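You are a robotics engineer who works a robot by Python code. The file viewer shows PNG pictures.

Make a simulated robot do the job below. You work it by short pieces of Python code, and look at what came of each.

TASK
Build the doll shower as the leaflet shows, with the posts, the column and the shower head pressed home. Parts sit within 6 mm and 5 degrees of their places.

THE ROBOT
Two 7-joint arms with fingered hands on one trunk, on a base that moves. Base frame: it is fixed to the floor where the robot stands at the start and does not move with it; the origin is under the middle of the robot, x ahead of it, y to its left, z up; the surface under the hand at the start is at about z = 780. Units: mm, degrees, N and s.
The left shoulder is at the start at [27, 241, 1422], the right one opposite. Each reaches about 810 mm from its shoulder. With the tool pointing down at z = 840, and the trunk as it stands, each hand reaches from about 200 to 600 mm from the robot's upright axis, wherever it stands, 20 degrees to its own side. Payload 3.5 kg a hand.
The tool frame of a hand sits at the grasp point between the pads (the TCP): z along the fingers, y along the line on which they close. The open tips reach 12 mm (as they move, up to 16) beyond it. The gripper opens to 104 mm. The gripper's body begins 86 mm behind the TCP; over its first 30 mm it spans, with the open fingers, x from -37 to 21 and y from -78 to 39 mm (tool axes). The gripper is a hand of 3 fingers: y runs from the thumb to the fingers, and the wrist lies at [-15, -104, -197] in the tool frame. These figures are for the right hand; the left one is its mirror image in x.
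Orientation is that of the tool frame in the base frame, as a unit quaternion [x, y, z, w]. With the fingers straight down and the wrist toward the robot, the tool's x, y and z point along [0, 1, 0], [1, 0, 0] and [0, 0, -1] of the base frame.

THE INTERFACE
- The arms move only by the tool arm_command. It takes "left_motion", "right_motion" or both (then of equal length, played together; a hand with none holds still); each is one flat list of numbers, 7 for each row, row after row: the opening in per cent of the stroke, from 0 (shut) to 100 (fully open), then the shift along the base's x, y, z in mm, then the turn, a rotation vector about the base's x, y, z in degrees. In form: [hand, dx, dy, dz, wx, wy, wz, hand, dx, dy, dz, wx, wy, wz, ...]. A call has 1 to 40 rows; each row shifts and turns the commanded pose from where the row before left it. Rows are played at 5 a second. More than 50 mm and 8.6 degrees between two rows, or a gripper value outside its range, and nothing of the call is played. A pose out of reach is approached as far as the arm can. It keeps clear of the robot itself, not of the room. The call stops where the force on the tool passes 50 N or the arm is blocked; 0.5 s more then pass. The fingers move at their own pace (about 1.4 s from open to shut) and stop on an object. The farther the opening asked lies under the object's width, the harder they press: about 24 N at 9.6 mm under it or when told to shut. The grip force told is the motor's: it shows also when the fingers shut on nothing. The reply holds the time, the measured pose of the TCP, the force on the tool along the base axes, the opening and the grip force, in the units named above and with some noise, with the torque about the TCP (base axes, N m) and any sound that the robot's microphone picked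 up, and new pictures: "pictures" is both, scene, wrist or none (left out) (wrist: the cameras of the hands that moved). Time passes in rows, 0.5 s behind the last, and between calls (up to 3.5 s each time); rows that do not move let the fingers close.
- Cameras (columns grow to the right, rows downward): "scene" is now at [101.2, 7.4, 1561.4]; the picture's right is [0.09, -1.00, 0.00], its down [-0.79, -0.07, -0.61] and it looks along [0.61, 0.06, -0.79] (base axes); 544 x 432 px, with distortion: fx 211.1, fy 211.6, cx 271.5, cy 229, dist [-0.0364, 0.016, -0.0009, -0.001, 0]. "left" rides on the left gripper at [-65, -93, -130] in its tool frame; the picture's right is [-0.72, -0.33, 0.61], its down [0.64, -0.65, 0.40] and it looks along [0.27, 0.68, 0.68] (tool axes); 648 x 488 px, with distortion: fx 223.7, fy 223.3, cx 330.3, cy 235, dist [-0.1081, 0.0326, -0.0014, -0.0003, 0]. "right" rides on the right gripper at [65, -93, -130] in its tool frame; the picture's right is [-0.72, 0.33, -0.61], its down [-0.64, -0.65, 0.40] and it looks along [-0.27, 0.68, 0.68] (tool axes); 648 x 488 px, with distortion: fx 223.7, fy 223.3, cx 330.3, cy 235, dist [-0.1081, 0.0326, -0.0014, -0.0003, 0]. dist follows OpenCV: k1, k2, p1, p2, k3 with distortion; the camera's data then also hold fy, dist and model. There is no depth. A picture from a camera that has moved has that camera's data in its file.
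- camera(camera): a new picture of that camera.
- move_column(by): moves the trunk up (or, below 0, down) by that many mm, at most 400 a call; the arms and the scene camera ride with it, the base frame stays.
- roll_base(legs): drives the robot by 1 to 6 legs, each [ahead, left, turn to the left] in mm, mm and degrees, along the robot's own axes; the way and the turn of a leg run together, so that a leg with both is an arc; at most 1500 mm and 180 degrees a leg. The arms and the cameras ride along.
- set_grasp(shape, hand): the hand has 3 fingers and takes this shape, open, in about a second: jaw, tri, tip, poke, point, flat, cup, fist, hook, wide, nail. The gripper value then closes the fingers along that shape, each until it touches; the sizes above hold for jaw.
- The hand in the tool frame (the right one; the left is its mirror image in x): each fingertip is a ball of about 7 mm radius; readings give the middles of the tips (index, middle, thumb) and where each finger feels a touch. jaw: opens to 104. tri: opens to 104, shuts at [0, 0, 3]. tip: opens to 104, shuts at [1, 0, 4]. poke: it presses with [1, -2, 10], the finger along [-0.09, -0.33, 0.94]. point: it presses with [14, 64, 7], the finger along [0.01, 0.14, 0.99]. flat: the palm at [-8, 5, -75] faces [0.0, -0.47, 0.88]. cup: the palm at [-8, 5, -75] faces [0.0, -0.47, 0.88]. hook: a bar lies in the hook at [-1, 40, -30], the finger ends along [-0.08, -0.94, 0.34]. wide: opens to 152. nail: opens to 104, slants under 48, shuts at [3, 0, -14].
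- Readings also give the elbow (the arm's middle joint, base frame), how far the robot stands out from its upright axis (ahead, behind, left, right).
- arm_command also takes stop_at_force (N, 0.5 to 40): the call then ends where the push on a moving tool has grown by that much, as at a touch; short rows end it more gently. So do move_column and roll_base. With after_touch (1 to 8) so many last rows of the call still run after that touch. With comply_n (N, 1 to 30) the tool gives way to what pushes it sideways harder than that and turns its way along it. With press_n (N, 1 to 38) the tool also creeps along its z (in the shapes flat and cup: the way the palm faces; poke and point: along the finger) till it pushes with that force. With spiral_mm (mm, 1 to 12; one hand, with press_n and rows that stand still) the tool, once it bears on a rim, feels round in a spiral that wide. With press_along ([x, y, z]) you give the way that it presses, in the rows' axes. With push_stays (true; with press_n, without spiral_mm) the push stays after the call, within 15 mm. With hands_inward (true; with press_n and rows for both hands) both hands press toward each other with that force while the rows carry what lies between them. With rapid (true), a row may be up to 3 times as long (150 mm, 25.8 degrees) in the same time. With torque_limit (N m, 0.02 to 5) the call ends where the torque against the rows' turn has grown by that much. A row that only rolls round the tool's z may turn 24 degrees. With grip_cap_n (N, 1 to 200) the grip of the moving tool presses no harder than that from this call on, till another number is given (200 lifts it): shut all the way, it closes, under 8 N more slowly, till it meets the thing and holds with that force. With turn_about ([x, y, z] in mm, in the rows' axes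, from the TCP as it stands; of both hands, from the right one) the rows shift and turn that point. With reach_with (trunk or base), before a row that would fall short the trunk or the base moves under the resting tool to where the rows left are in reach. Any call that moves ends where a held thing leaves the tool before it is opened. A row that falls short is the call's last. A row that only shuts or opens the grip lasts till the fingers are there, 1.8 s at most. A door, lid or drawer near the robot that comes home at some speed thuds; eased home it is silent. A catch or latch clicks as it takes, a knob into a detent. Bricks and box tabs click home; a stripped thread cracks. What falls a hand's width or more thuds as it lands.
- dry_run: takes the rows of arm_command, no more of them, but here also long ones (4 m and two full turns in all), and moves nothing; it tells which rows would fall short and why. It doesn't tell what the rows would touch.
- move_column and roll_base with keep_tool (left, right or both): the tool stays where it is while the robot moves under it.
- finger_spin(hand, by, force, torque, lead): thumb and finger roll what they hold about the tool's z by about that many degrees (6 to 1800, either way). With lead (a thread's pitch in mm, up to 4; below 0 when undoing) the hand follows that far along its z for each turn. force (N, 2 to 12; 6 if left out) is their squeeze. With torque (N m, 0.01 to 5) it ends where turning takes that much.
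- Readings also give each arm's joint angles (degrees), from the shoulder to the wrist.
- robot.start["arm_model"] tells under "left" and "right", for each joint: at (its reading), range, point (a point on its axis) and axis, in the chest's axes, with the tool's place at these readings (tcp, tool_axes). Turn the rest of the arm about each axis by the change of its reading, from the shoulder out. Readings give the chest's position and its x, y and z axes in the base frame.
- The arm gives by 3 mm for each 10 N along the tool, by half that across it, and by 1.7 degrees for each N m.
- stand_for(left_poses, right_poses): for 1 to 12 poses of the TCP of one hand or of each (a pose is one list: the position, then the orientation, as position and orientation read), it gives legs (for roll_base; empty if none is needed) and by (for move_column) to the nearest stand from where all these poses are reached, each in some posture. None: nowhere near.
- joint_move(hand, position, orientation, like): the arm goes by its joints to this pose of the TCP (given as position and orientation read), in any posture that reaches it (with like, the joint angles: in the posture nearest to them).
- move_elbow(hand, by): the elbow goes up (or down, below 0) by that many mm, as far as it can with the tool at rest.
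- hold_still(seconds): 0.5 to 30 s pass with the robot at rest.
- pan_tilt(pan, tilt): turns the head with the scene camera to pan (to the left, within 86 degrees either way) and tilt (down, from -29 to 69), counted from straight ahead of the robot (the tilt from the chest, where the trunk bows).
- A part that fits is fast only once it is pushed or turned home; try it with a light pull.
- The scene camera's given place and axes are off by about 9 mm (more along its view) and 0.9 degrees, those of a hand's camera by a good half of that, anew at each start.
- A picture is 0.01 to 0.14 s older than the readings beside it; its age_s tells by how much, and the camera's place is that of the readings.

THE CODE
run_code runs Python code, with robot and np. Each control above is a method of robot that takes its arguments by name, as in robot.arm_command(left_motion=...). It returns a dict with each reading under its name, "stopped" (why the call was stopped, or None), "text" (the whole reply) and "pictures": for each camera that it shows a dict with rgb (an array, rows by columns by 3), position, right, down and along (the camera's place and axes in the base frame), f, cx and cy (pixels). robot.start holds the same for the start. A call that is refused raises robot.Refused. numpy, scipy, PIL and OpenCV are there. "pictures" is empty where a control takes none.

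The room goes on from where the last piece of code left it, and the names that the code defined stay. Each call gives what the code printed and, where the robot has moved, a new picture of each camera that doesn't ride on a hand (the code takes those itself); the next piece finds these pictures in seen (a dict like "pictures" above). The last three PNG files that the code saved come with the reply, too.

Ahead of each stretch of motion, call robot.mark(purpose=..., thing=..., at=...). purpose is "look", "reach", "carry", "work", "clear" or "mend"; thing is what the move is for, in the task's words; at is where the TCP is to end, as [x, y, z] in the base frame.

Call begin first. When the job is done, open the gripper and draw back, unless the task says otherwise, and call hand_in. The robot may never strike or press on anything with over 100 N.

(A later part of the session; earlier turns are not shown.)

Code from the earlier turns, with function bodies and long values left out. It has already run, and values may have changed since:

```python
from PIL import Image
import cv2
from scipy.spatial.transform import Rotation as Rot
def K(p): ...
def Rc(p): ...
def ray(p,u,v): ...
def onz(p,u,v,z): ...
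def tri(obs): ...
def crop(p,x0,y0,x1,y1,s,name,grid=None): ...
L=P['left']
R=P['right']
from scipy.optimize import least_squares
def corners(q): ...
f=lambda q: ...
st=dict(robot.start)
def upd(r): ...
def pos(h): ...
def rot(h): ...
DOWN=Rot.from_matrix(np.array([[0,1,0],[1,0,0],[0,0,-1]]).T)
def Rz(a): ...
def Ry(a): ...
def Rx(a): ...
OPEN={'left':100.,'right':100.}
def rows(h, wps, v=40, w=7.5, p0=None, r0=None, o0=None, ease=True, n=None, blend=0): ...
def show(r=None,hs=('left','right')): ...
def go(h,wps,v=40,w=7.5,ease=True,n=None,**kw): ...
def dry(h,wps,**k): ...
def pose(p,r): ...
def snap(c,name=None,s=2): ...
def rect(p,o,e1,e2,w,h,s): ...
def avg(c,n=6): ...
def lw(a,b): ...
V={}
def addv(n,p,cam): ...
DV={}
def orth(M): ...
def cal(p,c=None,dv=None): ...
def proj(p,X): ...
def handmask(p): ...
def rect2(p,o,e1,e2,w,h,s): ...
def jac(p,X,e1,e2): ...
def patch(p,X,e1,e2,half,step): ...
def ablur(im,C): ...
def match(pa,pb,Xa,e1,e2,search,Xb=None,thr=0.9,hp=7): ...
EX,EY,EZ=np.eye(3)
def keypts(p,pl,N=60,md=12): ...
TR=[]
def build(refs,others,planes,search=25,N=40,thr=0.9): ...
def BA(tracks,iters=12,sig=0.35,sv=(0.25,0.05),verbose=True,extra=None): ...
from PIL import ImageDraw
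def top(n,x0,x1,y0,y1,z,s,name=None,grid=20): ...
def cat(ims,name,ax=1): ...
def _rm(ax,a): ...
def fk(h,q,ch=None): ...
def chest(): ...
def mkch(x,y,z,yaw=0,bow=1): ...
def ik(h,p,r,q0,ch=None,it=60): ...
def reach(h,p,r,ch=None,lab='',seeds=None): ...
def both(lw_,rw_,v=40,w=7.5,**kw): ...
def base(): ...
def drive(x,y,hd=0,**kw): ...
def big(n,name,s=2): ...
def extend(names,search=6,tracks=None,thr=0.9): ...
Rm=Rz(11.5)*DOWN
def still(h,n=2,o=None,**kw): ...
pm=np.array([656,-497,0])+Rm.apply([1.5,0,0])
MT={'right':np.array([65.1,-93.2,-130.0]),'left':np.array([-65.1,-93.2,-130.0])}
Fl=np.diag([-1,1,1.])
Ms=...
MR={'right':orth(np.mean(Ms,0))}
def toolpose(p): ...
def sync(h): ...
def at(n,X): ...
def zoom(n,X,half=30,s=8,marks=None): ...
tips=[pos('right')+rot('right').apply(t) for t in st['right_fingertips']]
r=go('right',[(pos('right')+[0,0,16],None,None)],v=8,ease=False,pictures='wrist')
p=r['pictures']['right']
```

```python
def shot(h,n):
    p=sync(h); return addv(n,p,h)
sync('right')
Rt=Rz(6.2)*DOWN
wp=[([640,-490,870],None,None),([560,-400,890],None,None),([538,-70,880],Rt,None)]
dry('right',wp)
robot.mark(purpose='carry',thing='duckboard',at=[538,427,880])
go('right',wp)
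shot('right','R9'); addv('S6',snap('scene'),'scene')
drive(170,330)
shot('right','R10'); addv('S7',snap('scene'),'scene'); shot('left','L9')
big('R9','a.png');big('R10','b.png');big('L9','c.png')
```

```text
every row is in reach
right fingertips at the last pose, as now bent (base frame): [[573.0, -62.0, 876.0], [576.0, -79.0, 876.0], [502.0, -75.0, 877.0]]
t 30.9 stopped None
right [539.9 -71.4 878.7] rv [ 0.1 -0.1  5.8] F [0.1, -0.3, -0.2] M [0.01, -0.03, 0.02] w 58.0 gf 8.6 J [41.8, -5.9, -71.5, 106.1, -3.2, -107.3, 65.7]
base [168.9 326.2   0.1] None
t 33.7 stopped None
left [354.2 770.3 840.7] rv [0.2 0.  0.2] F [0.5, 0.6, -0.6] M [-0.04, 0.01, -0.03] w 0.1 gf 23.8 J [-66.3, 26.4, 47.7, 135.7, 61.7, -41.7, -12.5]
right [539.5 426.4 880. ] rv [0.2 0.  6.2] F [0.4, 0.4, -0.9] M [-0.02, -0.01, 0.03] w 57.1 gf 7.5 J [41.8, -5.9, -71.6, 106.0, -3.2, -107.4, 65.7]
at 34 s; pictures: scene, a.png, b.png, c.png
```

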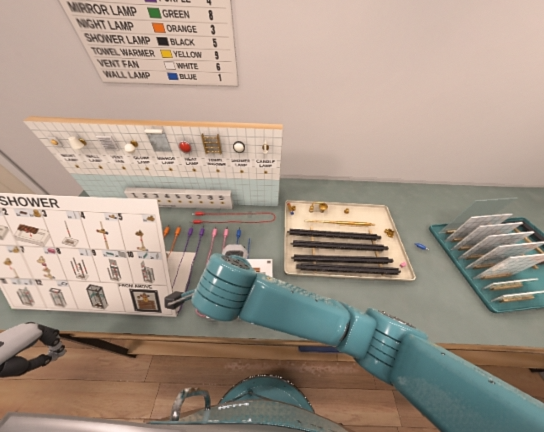

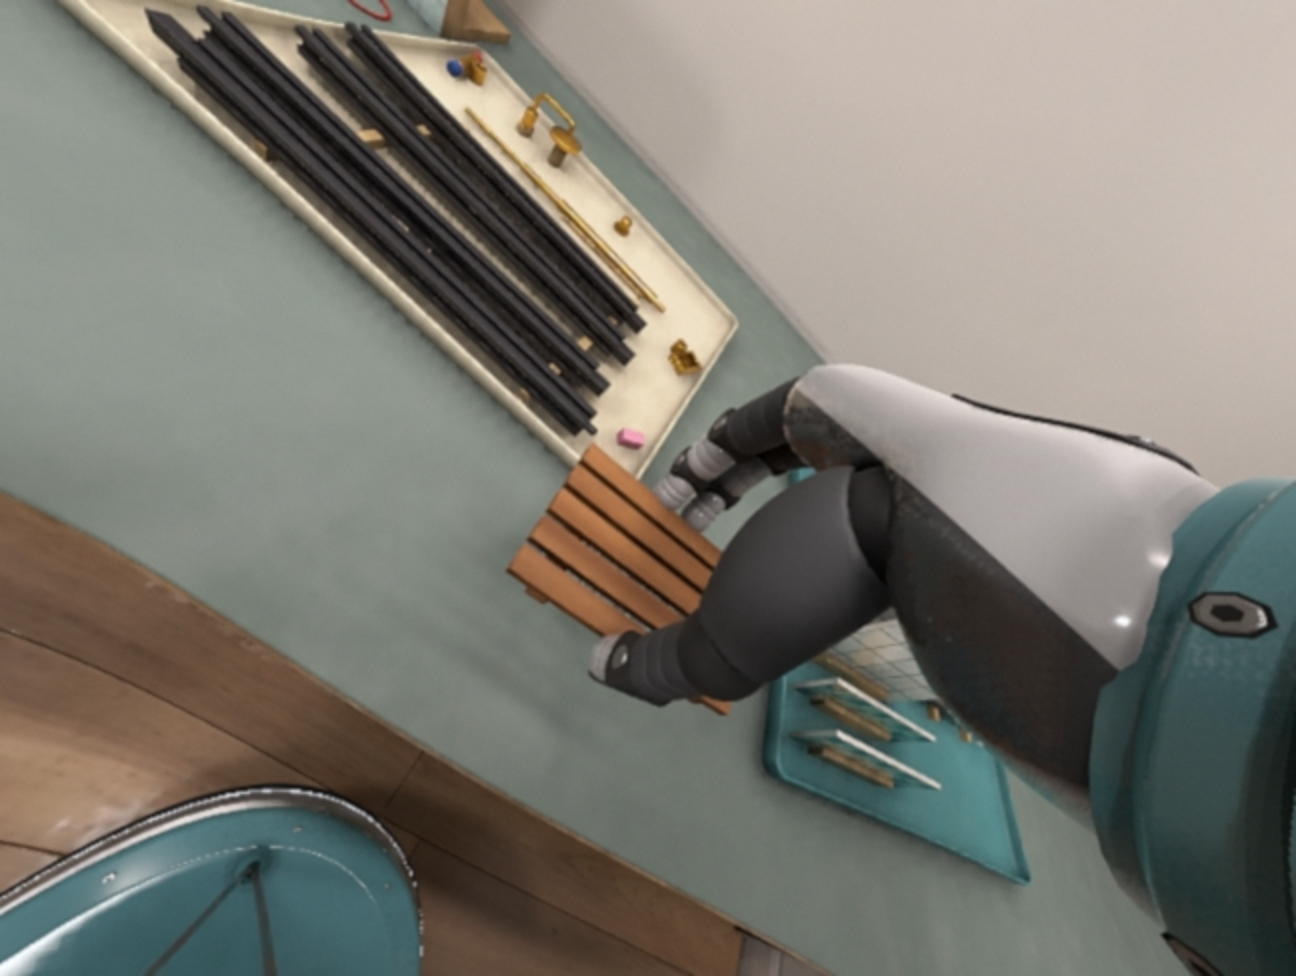

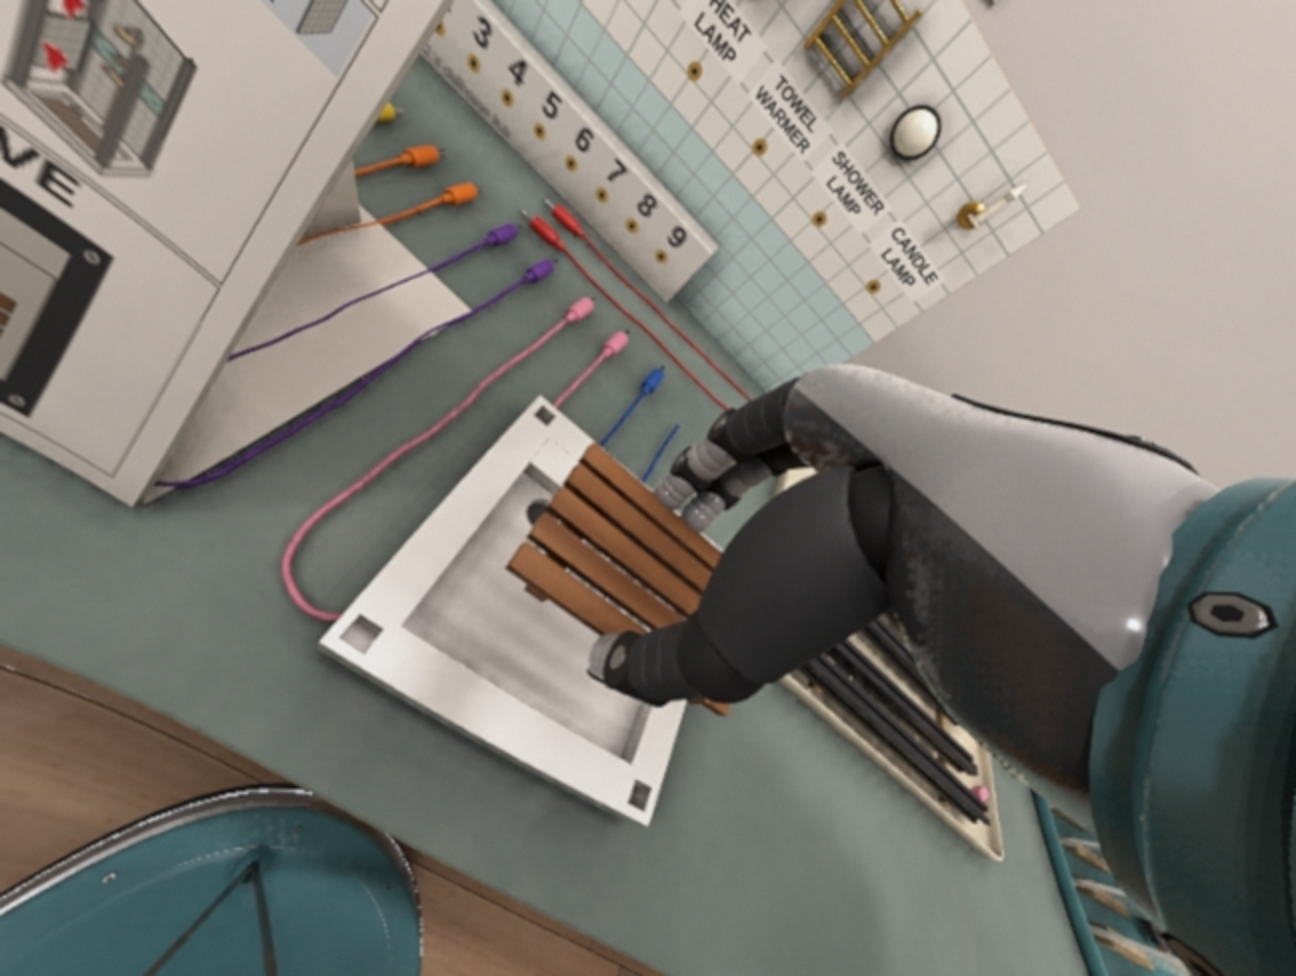

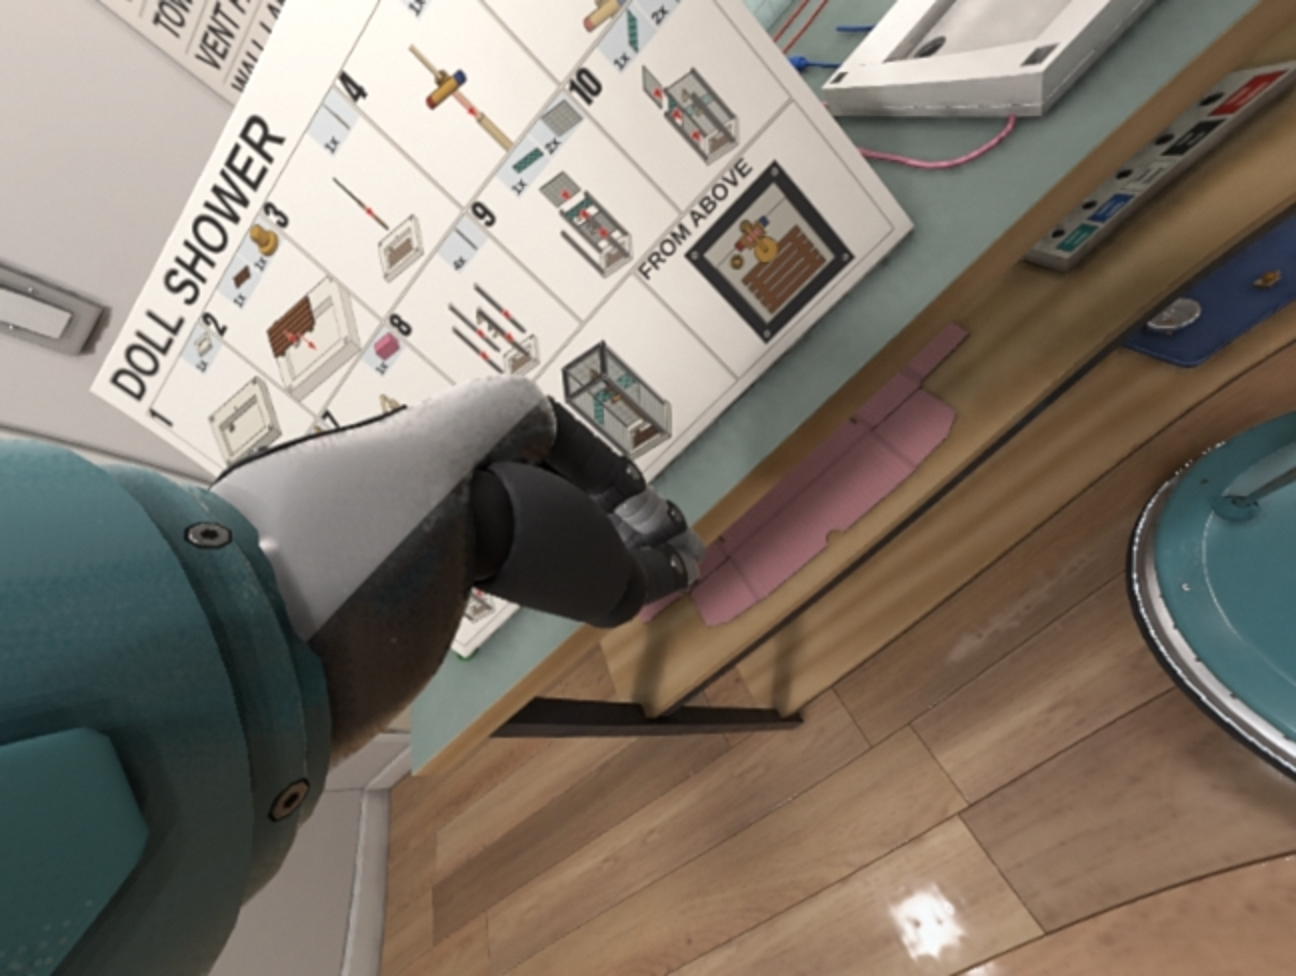

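```python
new=['R6','R9','R10','L9','S6','S7']
extend(new)
build(['R10','L9'],['R10','L9','R1','R2','R3','L1','L2','L3','L6','L7','S3','S7','S5'],['board','leaf','table','tray'],N=30,search=6)
BA(TR,verbose=False)
for n in new: print(n,np.round(DV.get(n,0),2))
from scipy.ndimage import map_coordinates,gaussian_filter
def gimg(n):
    q=V[n]
    if 'c' not in q: q['c']=q['rgb'].astype('f4')
    return q['c']
def edgefit(model,x0,views,iters=(4,2,1.5,1),step=3.,thr=4,mask=True,prior=None,verbose=True,sc=0.4):
    # model(x,cam)-> list of (N,3) polylines (sample points); consecutive points give tangents
    x=np.array(x0,float); ps={n:cal(n) for n in views}
    for w in iters:
        data=[]
        for n in views:
            p=ps[n];im=gimg(n);hm=handmask(p) if mask else np.ones(im.shape[:2],'u1')
            if isinstance(mask,dict) and n in mask: hm=mask[n]
            for k,pl in enumerate(model(x,p)):
                uv=proj(p,pl); tg=np.gradient(uv,axis=0); tg/=np.linalg.norm(tg,axis=1)[:,None]+1e-9; nr=tg[:,::-1]*[1,-1]
                s=np.arange(-w-.5,w+.51,.25); Q=uv[:,None]+nr[:,None]*s[None,:,None]
                ok=(uv[:,0]>3)&(uv[:,1]>3)&(uv[:,0]<im.shape[1]-4)&(uv[:,1]<im.shape[0]-4)
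                if not ok.any(): continue
                ui=np.clip(np.round(uv),0,[im.shape[1]-1,im.shape[0]-1]).astype(int); ok&=hm[ui[:,1],ui[:,0]]>0
                Q=np.clip(Q,-10,1000).astype('f4')
                pr=cv2.remap(im,Q[...,0],Q[...,1],cv2.INTER_CUBIC)
                g=np.linalg.norm(pr[:,4:]-pr[:,:-4],axis=2)/1.7; ss=s[2:-2]; j=g.argmax(1); ok&=(j>0)&(j<g.shape[1]-1)&(g.max(1)>thr)
                I=np.where(ok)[0]
                if len(I)==0: continue
                a,b,c=g[I,j[I]-1],g[I,j[I]],g[I,j[I]+1]; off=ss[j[I]]+.25*.5*(a-c)/(a-2*b+c-1e-9)
                data.append((n,k,I,uv[I]+nr[I]*off[:,None],nr[I]))
        def res(x,pr_=True):
            out=[];cache={}
            for n,k,I,q,nr in data:
                if n not in cache: cache[n]=model(x,ps[n])
                out.append(np.sum((proj(ps[n],cache[n][k][I])-q)*nr,1))
            if prior is not None and pr_: out.append((x-np.array(x0))/np.array(prior)*0.3)
            return np.concatenate(out)
        s=least_squares(res,x,loss='soft_l1' if w>1.6 else 'cauchy',f_scale=sc,x_scale=1.0); x=s.x
    r=res(x,False)
    if verbose:
        sd=np.sqrt(np.diag(np.linalg.pinv(s.jac.T@s.jac)))*0.4
        with np.printoptions(precision=2): print('fit',x,'sd',sd,'n',len(r),'med',round(float(np.median(abs(r))),2))
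    return x
def seg(a,b,n=12,m=0.08): t=np.linspace(m,1-m,n)[:,None]; return np.array(a)*(1-t)+np.array(b)*t
def quad(c,R_,a0,a1,b0,b1,n=12,m=0.08):
    C=[np.array(c)+R_.apply([a,b,0]) for a,b in((a0,b0),(a1,b0),(a1,b1),(a0,b1))]; return [seg(C[i],C[(i+1)%4],n,m) for i in range(4)]
def circ(c,r,R_=None,n=20,a0=0,a1=360):
    t=np.radians(np.linspace(a0,a1,n)); q=np.stack([np.cos(t),np.sin(t),0*t],1)*r
    return np.array(c)+(q if R_ is None else R_.apply(q))
def traym(x,p):
    c=x[:3];R_=Rz(x[3]);o,hs,hw,cu,cr=x[4:9]
    out=quad(c,R_,-o,o,-o,o,16)
    for a in(-1,1):
        for b in(-1,1): out+=quad(c+R_.apply([a*hs,b*hs,0]),R_,-hw,hw,-hw,hw,4,0.25)
    out.append(circ(c+R_.apply([cu,0,0]),cr))
    return out
xt=edgefit(traym,[553,427.5,799.5,6.2,82,72,5.2,49,2.7],['R2','R3','L1','L6','R10'])
cat([zoom('R10',[553,427,800],130,4,traym(xt,None))],'a.png')
```

```text
added 595
607
scene [-0.5  -2.54 10.32  0.7   1.1  -0.53] sd [1.41 0.68 0.54 0.05 0.03 0.03]
left [-3.25 -0.42 -4.4  -0.17  0.17  0.26] sd [0.56 1.33 0.68 0.03 0.04 0.03]
right [-2.63 -3.96  4.47 -0.21 -0.24  0.42] sd [1.45 0.65 0.35 0.04 0.04 0.03]
R6 [ 0.1 -0.1  0.1  0.   0.   0. ]
R9 [-0.1 -0.1 -0.2  0.1 -0.1  0. ]
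R10 [-0.3 -0.1 -0.1 -0.  -0.   0.1]
L9 [-0.3 -0.  -0.2  0.  -0.  -0.1]
S6 [ 0.   0.1 -0.  -0.   0.  -0. ]
S7 [-0.1 -0.1  0.1  0.  -0.   0. ]
fit [553.7  425.68 799.76   6.11  82.4   72.18   5.09  47.08  -0.04] sd [0.05 0.04 0.08 0.03 0.05 0.05 0.04 0.16 0.13] n 670 med 0.1
at 34 s; pictures: a.png
```

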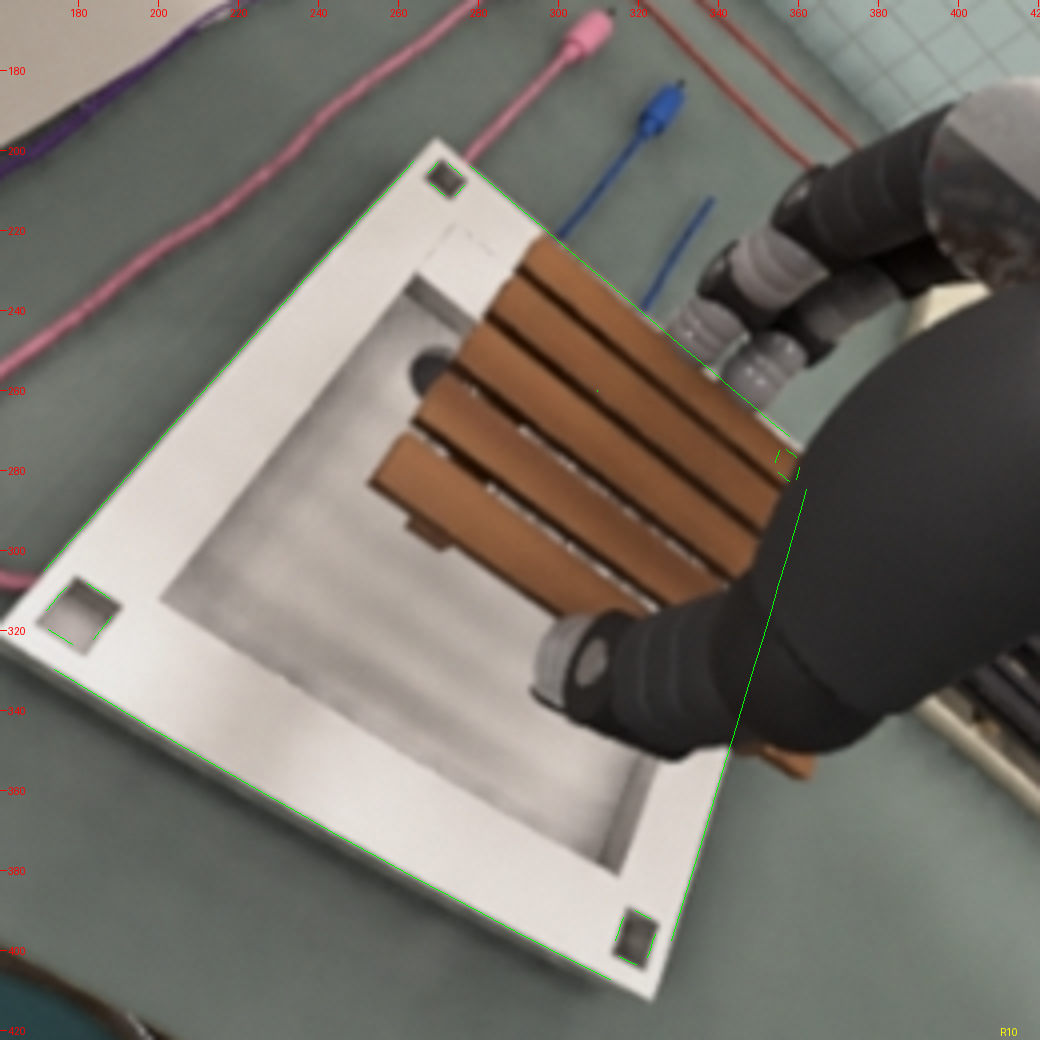

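```python
TC=xt[:3].copy(); TY=xt[3]
def T(u,v,h=0): return TC+Rz(TY).apply([u,v,h])
def Ti(X): return Rz(-TY).apply(np.array(X)-TC)
p=cal('R10')
for uv in [(200.5,312),(315,381),(264.5,231)]: print(Ti(onz(p,*uv,799.8)))
xd=edgefit(lambda x,p:[circ(x[:3],x[3],n=30)],[570,465,787,9],['R2','R3','L1','L6','R1'],iters=(2,1.5,1)); print('drain',Ti(xd[:3]))
def blob(n,X,r=4,dark=True):
    u,v=proj(cal(n),X)[0]; g=gimg(n).mean(2)
    for i in range(4):
        y,x=np.mgrid[int(v)-r-1:int(v)+r+3,int(u)-r-1:int(u)+r+3]; d=np.hypot(x-u,y-v); a=g[y,x]; bg=np.median(a[(d>r-0.5)&(d<r+1.5)])
        w=np.clip((bg-a if dark else a-bg)-3,0,None)*(d<r); u,v=(w*x).sum()/w.sum(),(w*y).sum()/w.sum()
    return u,v
for n in ['R1','R2','R3','L1','L6']: print(n,Ti(onz(cal(n),*blob(n,T(49,0)),799.8)))
tp,tr=toolpose(V['R10'])
for uv in [(253.3,282.3),(295,221),(363.5,355.3)]:
    for dz in (2,): print(tr.inv().apply(onz(p,*uv,tp[2]-dz)-tp))
print(tp,st['right_touch'],st['right_fingertips'])
```

```text
[-62.1  62.    0. ]
[-61.9 -61.6   0. ]
[39.3 61.8  0. ]
fit [575.14 466.26 787.93   8.86] sd [0.13 0.11 0.24 0.08] n 147 med 0.15
drain [ 25.6  38.1 -11.8]
R1 [50.2  0.2  0. ]
R2 [50.   0.2  0. ]
R3 [50.1  0.2  0. ]
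L1 [49.2  0.4  0. ]
L6 [34.   9.2  0. ]
[ 48.9 -32.7   2.1]
[49.2 26.4  2.1]
[-47.2 -31.2   2. ]
[537.9 427.  878.6] [[4.5, 31.4, 3.6], [-10.6, 30.8, 4.3], [0.0, -31.1, 3.2]] [[5.1, 35.6, 3.6], [-10.5, 35.8, 4.2], [-0.5, -36.9, 2.9]]
at 34 s; pictures: none, as the robot has not moved
```

```python
def side(n,xp=0,s=3.5):
    p=cal(n);tp,tr=toolpose(V[n]); sg=1 if p['cam']=='right' else -1
    im=rect(p,tp+tr.apply([xp*sg,-90,-100]),tr.apply(EY),tr.apply(EZ),180,130,s); I=Image.fromarray(im); d=ImageDraw.Draw(I)
    for y in range(-80,90,20):
        for z in range(-80,30,20): a,b=(y+90)*s,(z+100)*s; d.ellipse([a-1.5,b-1.5,a+1.5,b+1.5],fill=(255,0,0) if (y or z) else (0,255,0))
    return np.array(I)
cat([np.hstack([side('R'),side('R10')]),np.hstack([side('R5'),side('L9')])],'a.png',0)
cat([zoom('S5',(430,245),45,7),zoom('S7',(30,345),40,7)],'b.png')
```

```text
at 34 s; pictures: a.png, b.png
```

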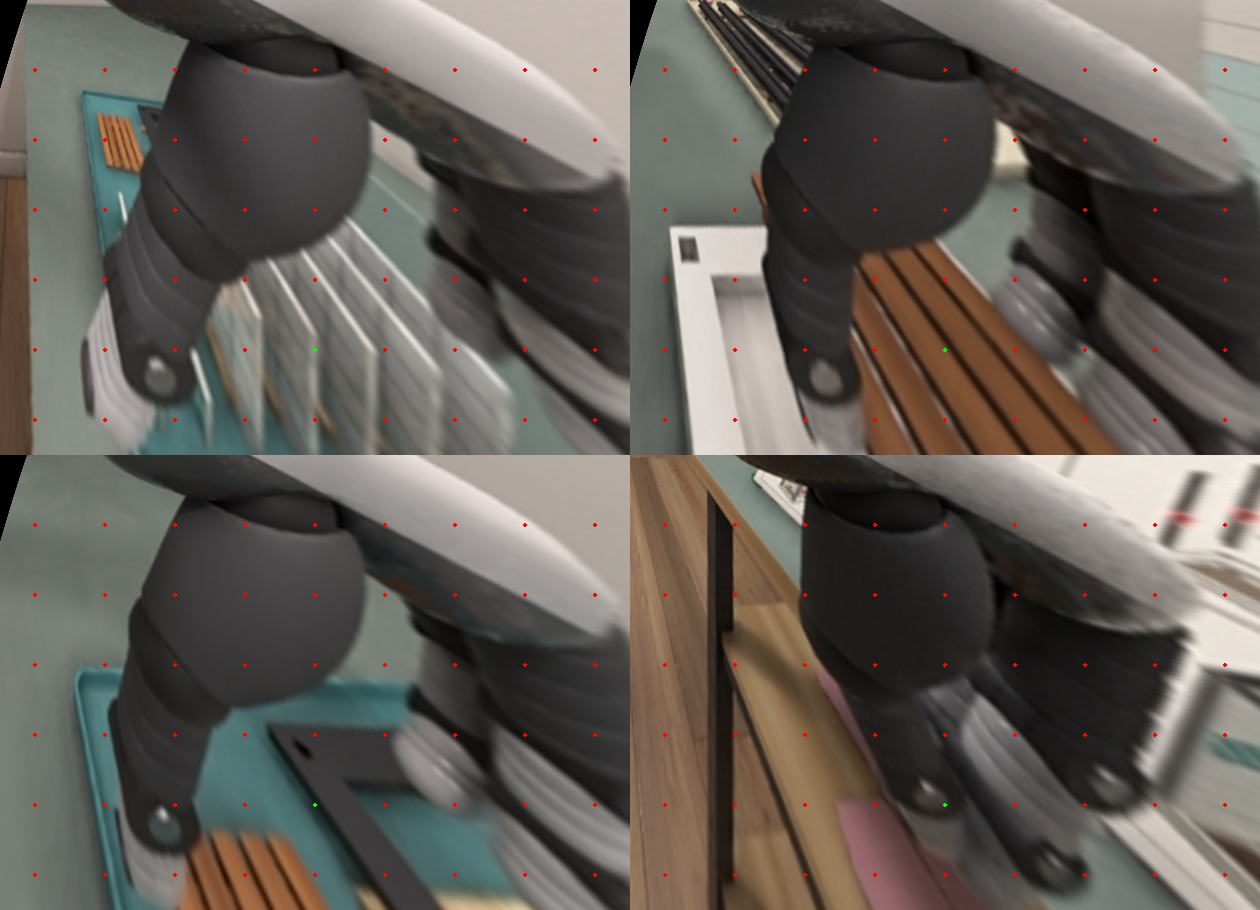

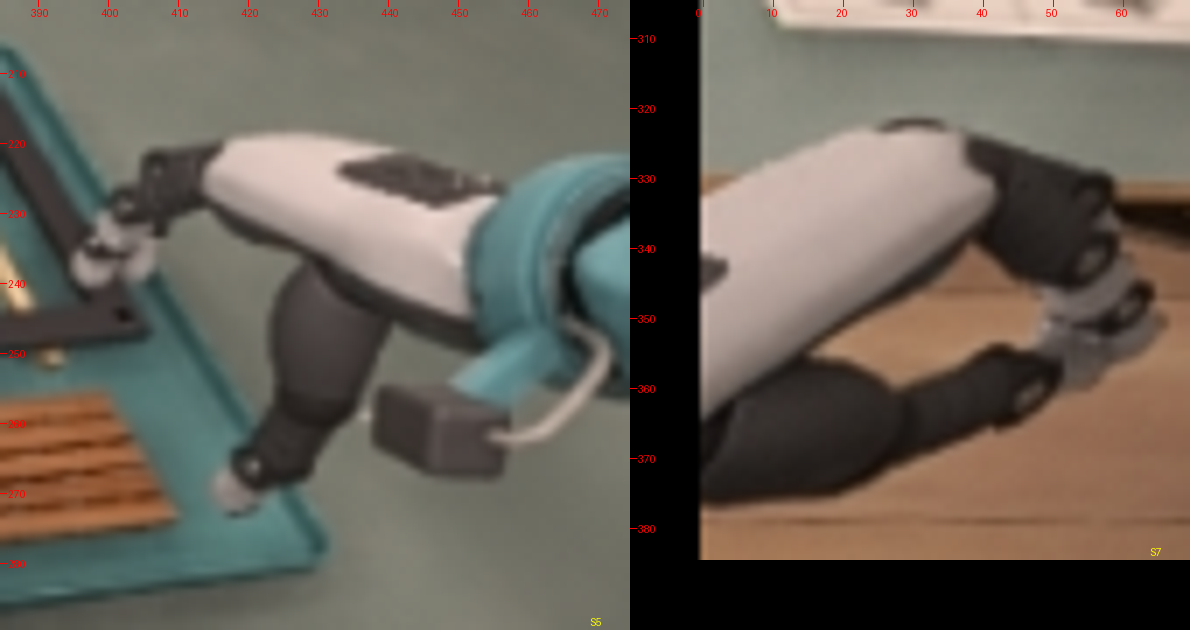

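```python
Rt=Rz(TY+0.4)*DOWN
pt=T(-12.7,1.3); pt[2]=0
robot.mark(purpose='carry',thing='duckboard',at=list(pt+[0,0,802]))
sync('right')
go('right',[(pt+[0,0,830],Rt,None),(pt+[0,0,818],Rt,None,12)])
shot('right','R11'); print(Ti(pos('right')))
cat([zoom('R11',[553,427,800],130,4,traym(xt,None))],'a.png')
```

```text
t 35.5 stopped None
right [540.5 424.5 819.4] rv [-0.2 -0.2  6.5] F [-0.7, -0.4, 0.3] M [0.02, 0.0, 0.02] w 57.1 gf 7.8 J [46.5, -1.3, -82.2, 99.5, 2.6, -97.3, 77.5]
[-12.7   1.   19.2]
at 35 s; pictures: scene, a.png
```

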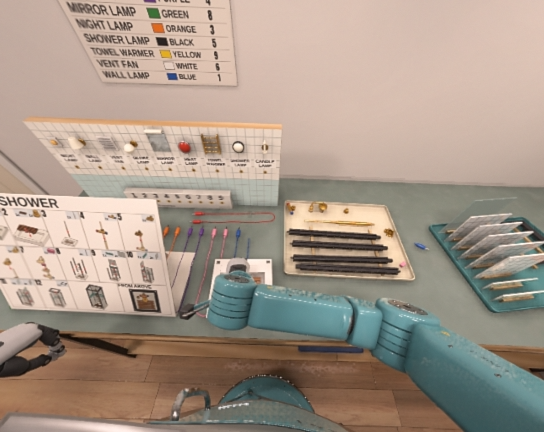

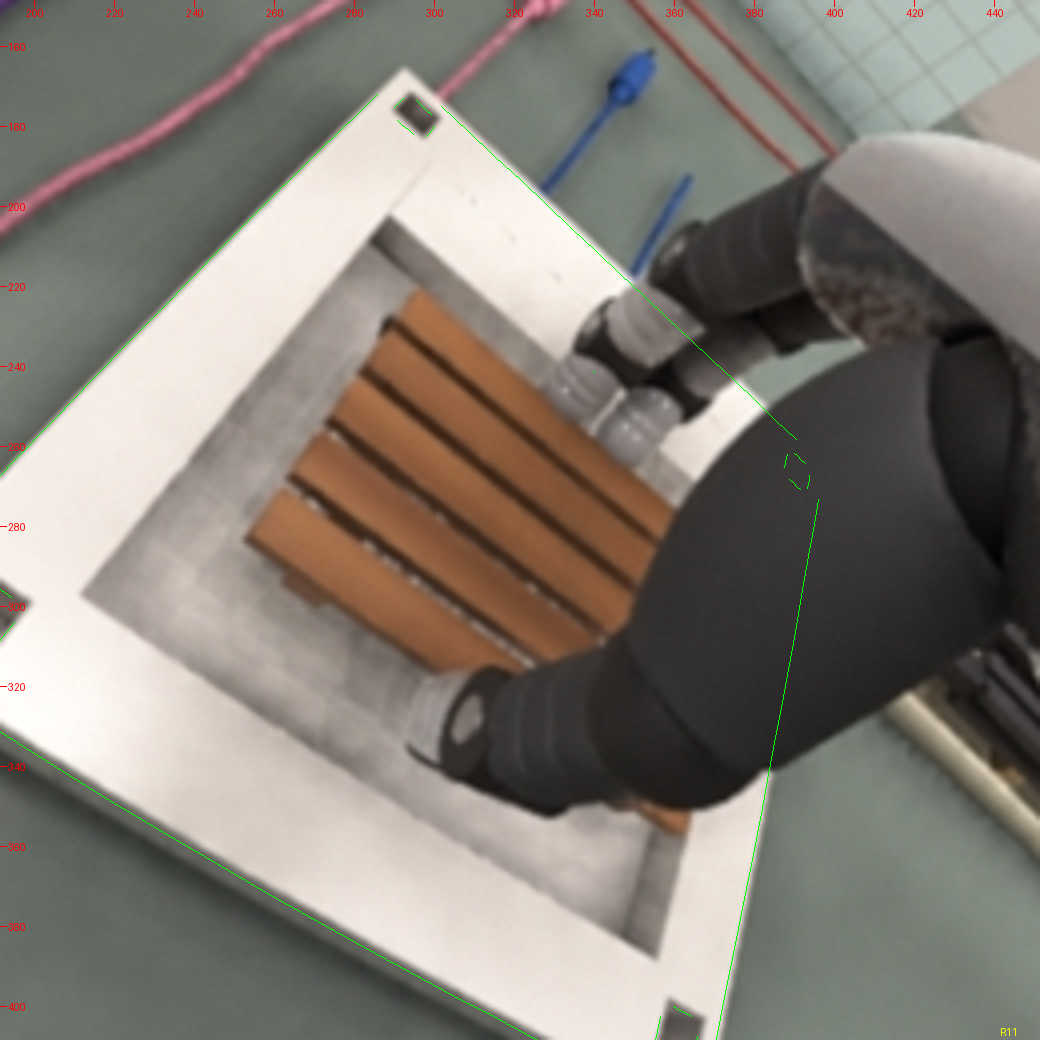

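```python
r=go('right',[(pos('right')*[1,1,0]+[0,0,796],None,None)],v=2.5,ease=False,stop_at_force=2.5)
shot('right','R12'); print(pos('right'),Ti(pos('right')),st['right_fingertips'],st.get('right_touch'))
cat([zoom('R12',[553,427,800],130,4,traym(xt,None))],'a.png')
```

```text
t 37.8 stopped stopped in row 9 (right hand): the force on the tool changed by as much as was asked; the commanded pose now lies on the row's line, as far along as the tool got
right [542.3 425.1 804.1] rv [ 0.  -0.2  6.5] F [0.3, 0.1, 1.1] M [0.0, -0.02, -0.02] w 57.1 gf 7.6 J [45.4, -1.2, -82.8, 97.4, 1.5, -94.8, 77.9]
[541.3 425.3 804.1] [-12.4   1.    4.3] [[5.1, 35.6, 3.6], [-10.5, 35.8, 4.2], [-0.5, -36.9, 2.9]] [[5.7, 30.7, 4.2], [-10.9, 31.3, 4.2], [0.1, -30.4, 3.0]]
at 38 s; pictures: scene, a.png
```

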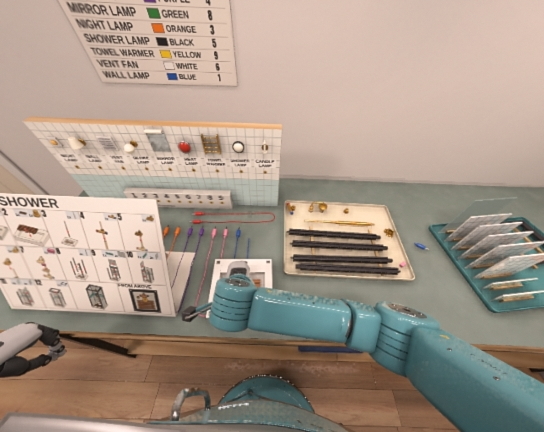

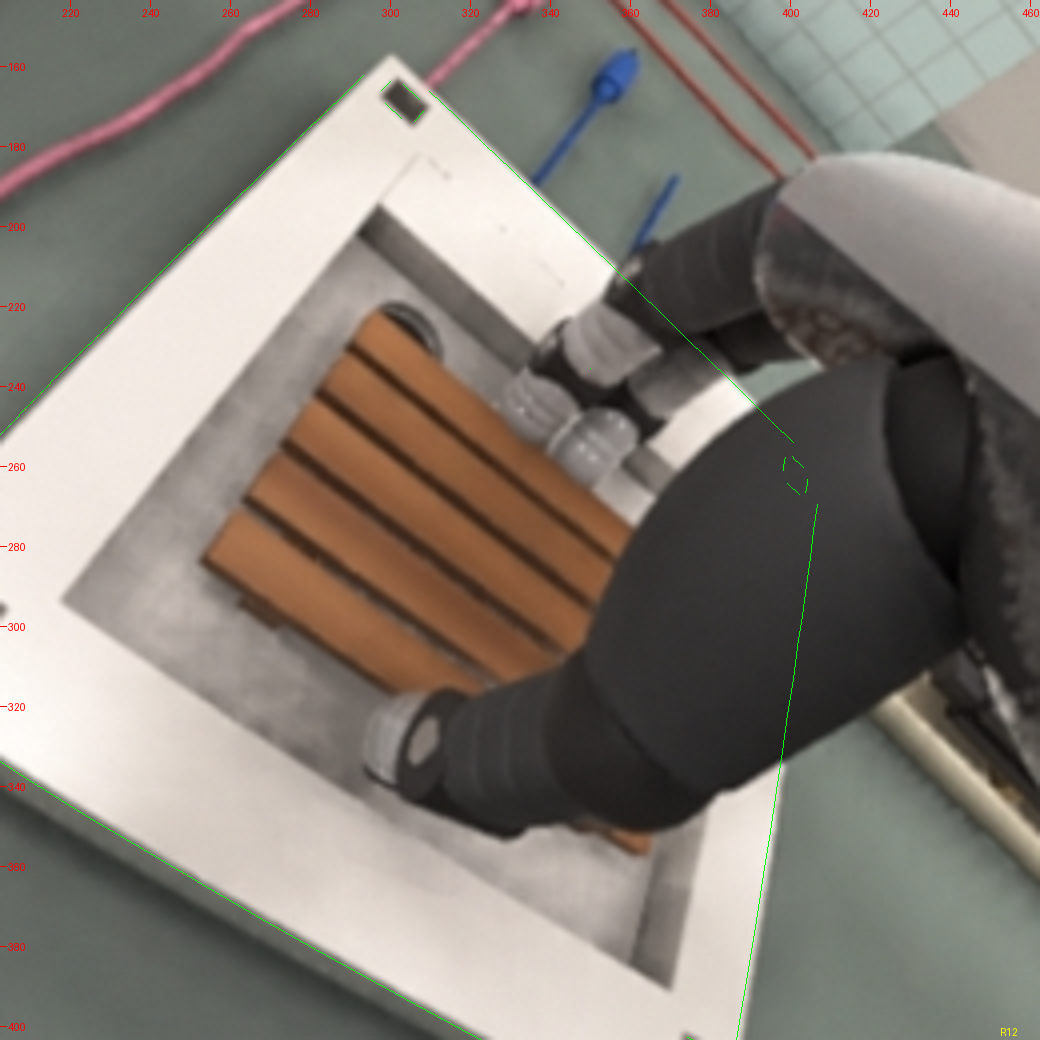

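```python
robot.mark(purpose='work',thing='duckboard',at=list(T(-25,1,14)))
still('right',2,o=62)
sync('right'); print(st['right_fingertips'],st.get('right_touch'))
ft=np.mean(st['right_fingertips'][:2],0)
f0=pos('right')+rot('right').apply(ft); print('finger centre',Ti(f0))
Rs=Rz(TY)*Ry(10)*DOWN
f1=T(Ti(f0)[0],Ti(f0)[1],Ti(f0)[2]+1.5)
# board back edge must end at u=+4.5; ball centre 7 behind it
f2=T(11.3,Ti(f0)[1],Ti(f0)[2]+1.2)
print(Ti(f1-Rs.apply(ft)+Rs.apply(st['right_fingertips'][2])))
go('right',[(f1-Rs.apply(ft),Rs,None)],w=5,ease=False)
go('right',[(f2-Rs.apply(ft),Rs,None)],v=4,ease=False,stop_at_force=4)
shot('right','R13')
cat([zoom('R13',[553,427,800],130,4,traym(xt,None))],'a.png')
```

```text
t 39.1 stopped None
right [542.1 425.1 803.9] rv [ 0.  -0.2  6.5] F [-0.7, -0.7, 0.6] M [0.03, -0.02, 0.0] w 64.7 gf 0.1 J [45.3, -1.2, -82.8, 97.4, 1.5, -94.8, 77.9]
[[5.8, 38.9, 3.5], [-11.3, 39.0, 3.8], [-0.4, -40.9, 3.1]] [None, [-10.7, 52.3, 1.2], None]
finger centre [26.3 -1.4  0.5]
[-52.2   0.9  16.4]
t 40.0 stopped None
right [544.2 427.  813. ] rv [-0.4  9.8  6.1] F [-0.7, -0.4, 3.2] M [-0.08, -0.12, -0.04] w 64.7 gf 0.1 J [50.9, -2.6, -80.0, 93.6, 16.4, -96.0, 76.9]
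t 41.4 stopped None
right [525.2 423.5 812.1] rv [-0.8 10.2  5.9] F [-0.1, -0.1, 0.9] M [-0.01, 0.01, 0.0] w 65.4 gf 0.1 J [55.4, -1.6, -86.5, 96.3, 21.6, -96.3, 84.2]
at 41 s; pictures: scene, a.png
```

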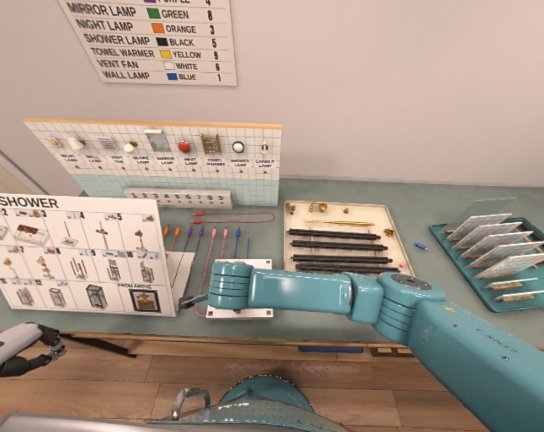

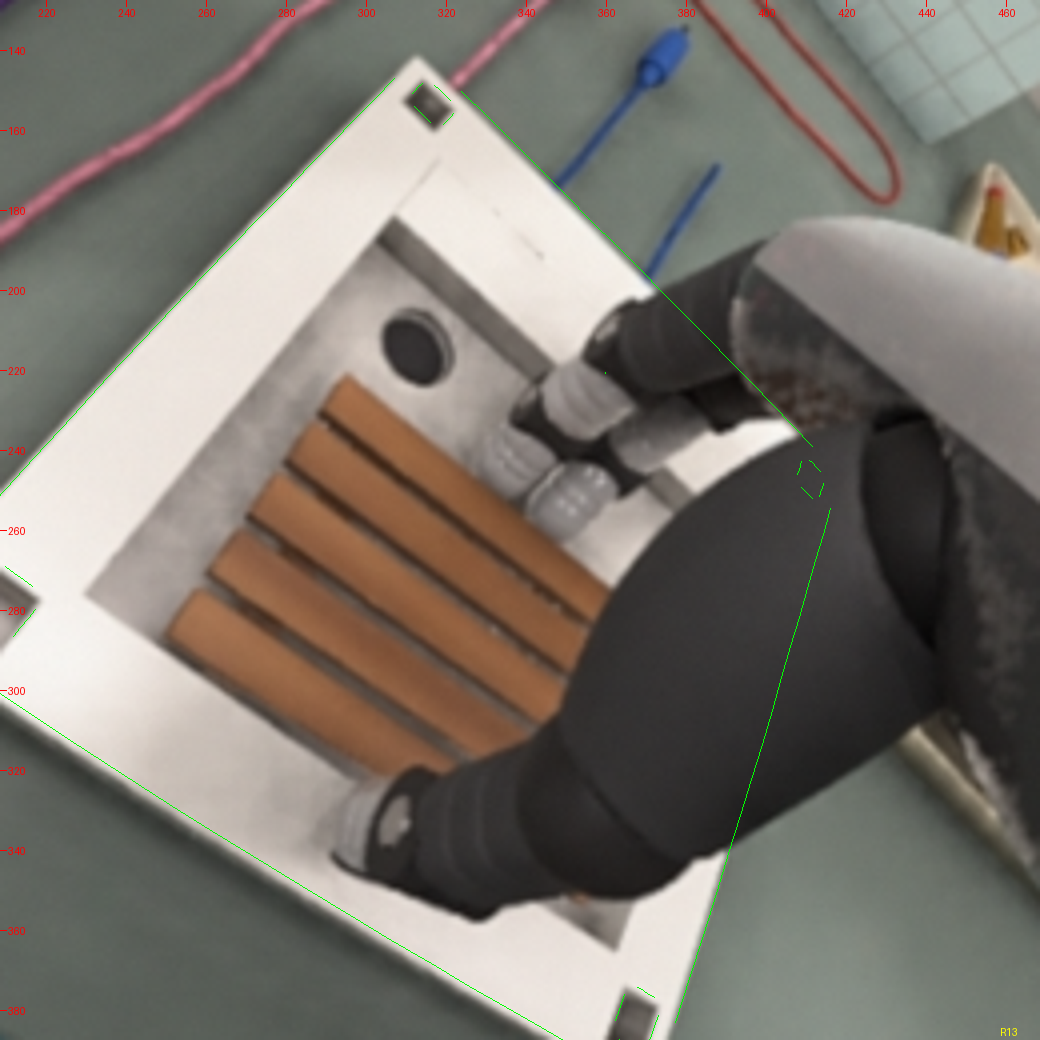

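```python
def trayonly(n,x0=None,**k):
    x0=np.r_[TC,TY] if x0 is None else x0
    return edgefit(lambda x,p:traym(np.r_[x[:2],TC[2],x[2],82.3,72.1,5.1,50,2.7],p)[:-1],np.r_[x0[:2],x0[3]],n if isinstance(n,list) else [n],iters=(3,1.5,1),**k)
for n in('R11','R12','R13'): trayonly(n)
p=cal('R13')
for uv in [(295,221),(249.3,286.3),(229.7,275.7),(307,181),(363,365)]: print(Ti(onz(p,*uv,797)),Ti(onz(p,*uv,799.8)))
# plug
def cyl(c,ax,r,h0,h1,p,n=8):
    ax=np.array(ax,float); d=np.array(c)+ax*(h0+h1)/2-p['position']; d-=ax*(d@ax); L_=np.linalg.norm(d); d/=L_; e=np.cross(ax,d); k=r/L_
    return [seg(c+ax*h0+r*(s*e*np.sqrt(1-k*k)-d*k),c+ax*h1+r*(s*e*np.sqrt(1-k*k)-d*k),n) for s in(-1,1)]
obs=[]
for n in ['R','R3','R4','R9','L1','S5','S7']:
    try: obs.append((cal(n),*blob(n,[868,99,791],r=7 if n[0]!='S' else 4)))
    except Exception as e: print(n,e)
print(tri(obs))
cat([zoom(n,[868,99,791],14,12,[[868,99,791]]) for n in('R','R4','R9','L1')],'a.png')
```

```text
fit [554.52 425.94   6.05] sd [0.05 0.08 0.05] n 76 med 0.19
fit [554.17 425.07   6.16] sd [0.05 0.06 0.04] n 83 med 0.15
fit [552.39 425.99   6.07] sd [0.07 0.07 0.05] n 85 med 0.19
[ 1.  49.6 -2.8] [-0.7 50.   0. ]
[-60.9  48.3  -2.8] [-61.5  48.7   0. ]
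[-62.7  62.6  -2.8] [-63.3  62.8   0. ]
[40.8 62.4 -2.8] [38.3 62.6  0. ]
[-62.4 -64.   -2.8] [-62.9 -61.5   0. ]
(array([879.5,  97.3, 786.9]), array([ 1.5, 10.9,  1.4,  1.9,  2.7,  1.8,  3.2]))
at 41 s; pictures: a.png
```

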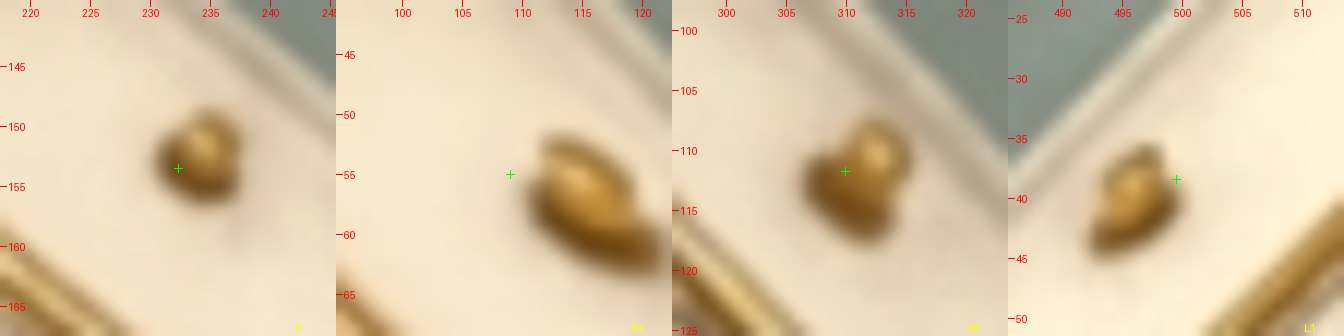

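```python
up=pos('right')+[0,0,50]
dry('right',[(up,None),([720,200,890],DOWN),([879,97,850],DOWN),([879,97,797],DOWN)])
print(st['chest position'],st['trunk travel left (down, up)'])
reach('right',[879,97,797],DOWN,lab='plug')
ch2=mkch(226,327,1147,0,9)
reach('right',[879,97,797],DOWN,ch2,lab='plug')
reach('right',T(25.6,38,5),Rz(118)*DOWN,ch2,lab='plug pl')
reach('left',pos('left'),rot('left'),ch2,lab='park',seeds=[st['left_joint angles']])
```

```text
every row is in reach
right fingertips at the last pose, as now bent (base frame): [[919.0, 102.0, 794.0], [920.0, 85.0, 794.0], [839.0, 96.0, 795.0]]
[211.7, 325.9, 1206.2] [-301.0, 453.0]
plug        r err 0 margin 17 q [ 69.   6. -36.  19.  30. -40.   9.] elbow [ 508.   72. 1080.] wrist [775.  82. 994.]
plug        r err 0 margin 39 q [ 64.  16. -37.  50.  27. -59.  19.] elbow [501.  22. 994.] wrist [775.  82. 994.]
plug pl     r err 0 margin 21 q [ 76.  -2. -85.  69.  95. -63. -55.] elbow [ 522.  127. 1027.] wrist [ 638.  381. 1002.]
park        l err 1 margin 1 q [-38.   7.  69. 143.  70. -83. -27.] elbow [ 36. 632. 935.] wrist [ 248.  783. 1039.]
at 41 s; pictures: scene
```

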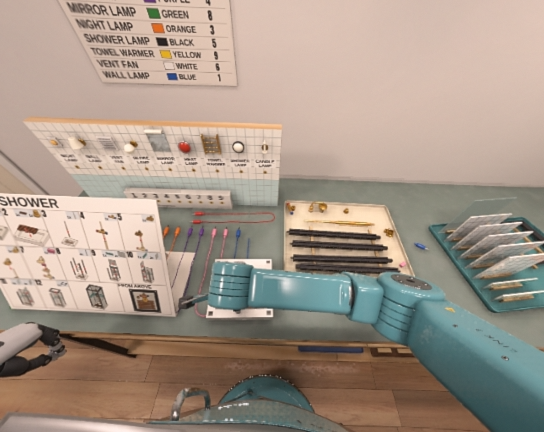

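```python
robot.mark(purpose='reach',thing='drain plug',at=[879,97,797])
sync('right')
go('right',[(pos('right')+[4,0,45],None,None,25),([640,270,890],Rz(3)*Ry(3)*DOWN,80),([760,130,885],DOWN,100)])
r=upd(robot.set_grasp(shape='tip',hand='right')); OPEN['right']=100; print(st['right_fingertips'])
shot('right','R14'); addv('S8',snap('scene'),'scene')
go('right',[([872,97,845],DOWN,30)])
shot('right','R15'); print(st['right_fingertips'])
big('R14','a.png');big('R15','b.png')
```

```text
t 44.6 stopped None
right [761.2 129.  886.9] rv [ 0.2  0.  -0.2] F [0.1, 0.9, -0.5] M [0.0, 0.02, 0.04] w 98.8 gf 0.1 J [69.3, 39.2, -72.6, 92.7, 38.5, -67.3, 56.6]
[[1.1, 58.3, 3.2], [-8.8, -3.3, -41.8], [-0.3, -59.9, 1.4]]
t 47.1 stopped None
right [872.4  96.4 845.2] rv [ 0.1  0.1 -0.2] F [0.0, -0.6, 0.2] M [0.02, 0.01, 0.03] w 39.9 gf 0.1 J [73.4, 20.3, -70.0, 43.7, 49.5, -47.7, 29.2]
[[-0.3, 25.9, 4.3], [-8.9, -3.2, -47.7], [0.1, -28.5, 2.4]]
at 47 s; pictures: scene, a.png, b.png
```

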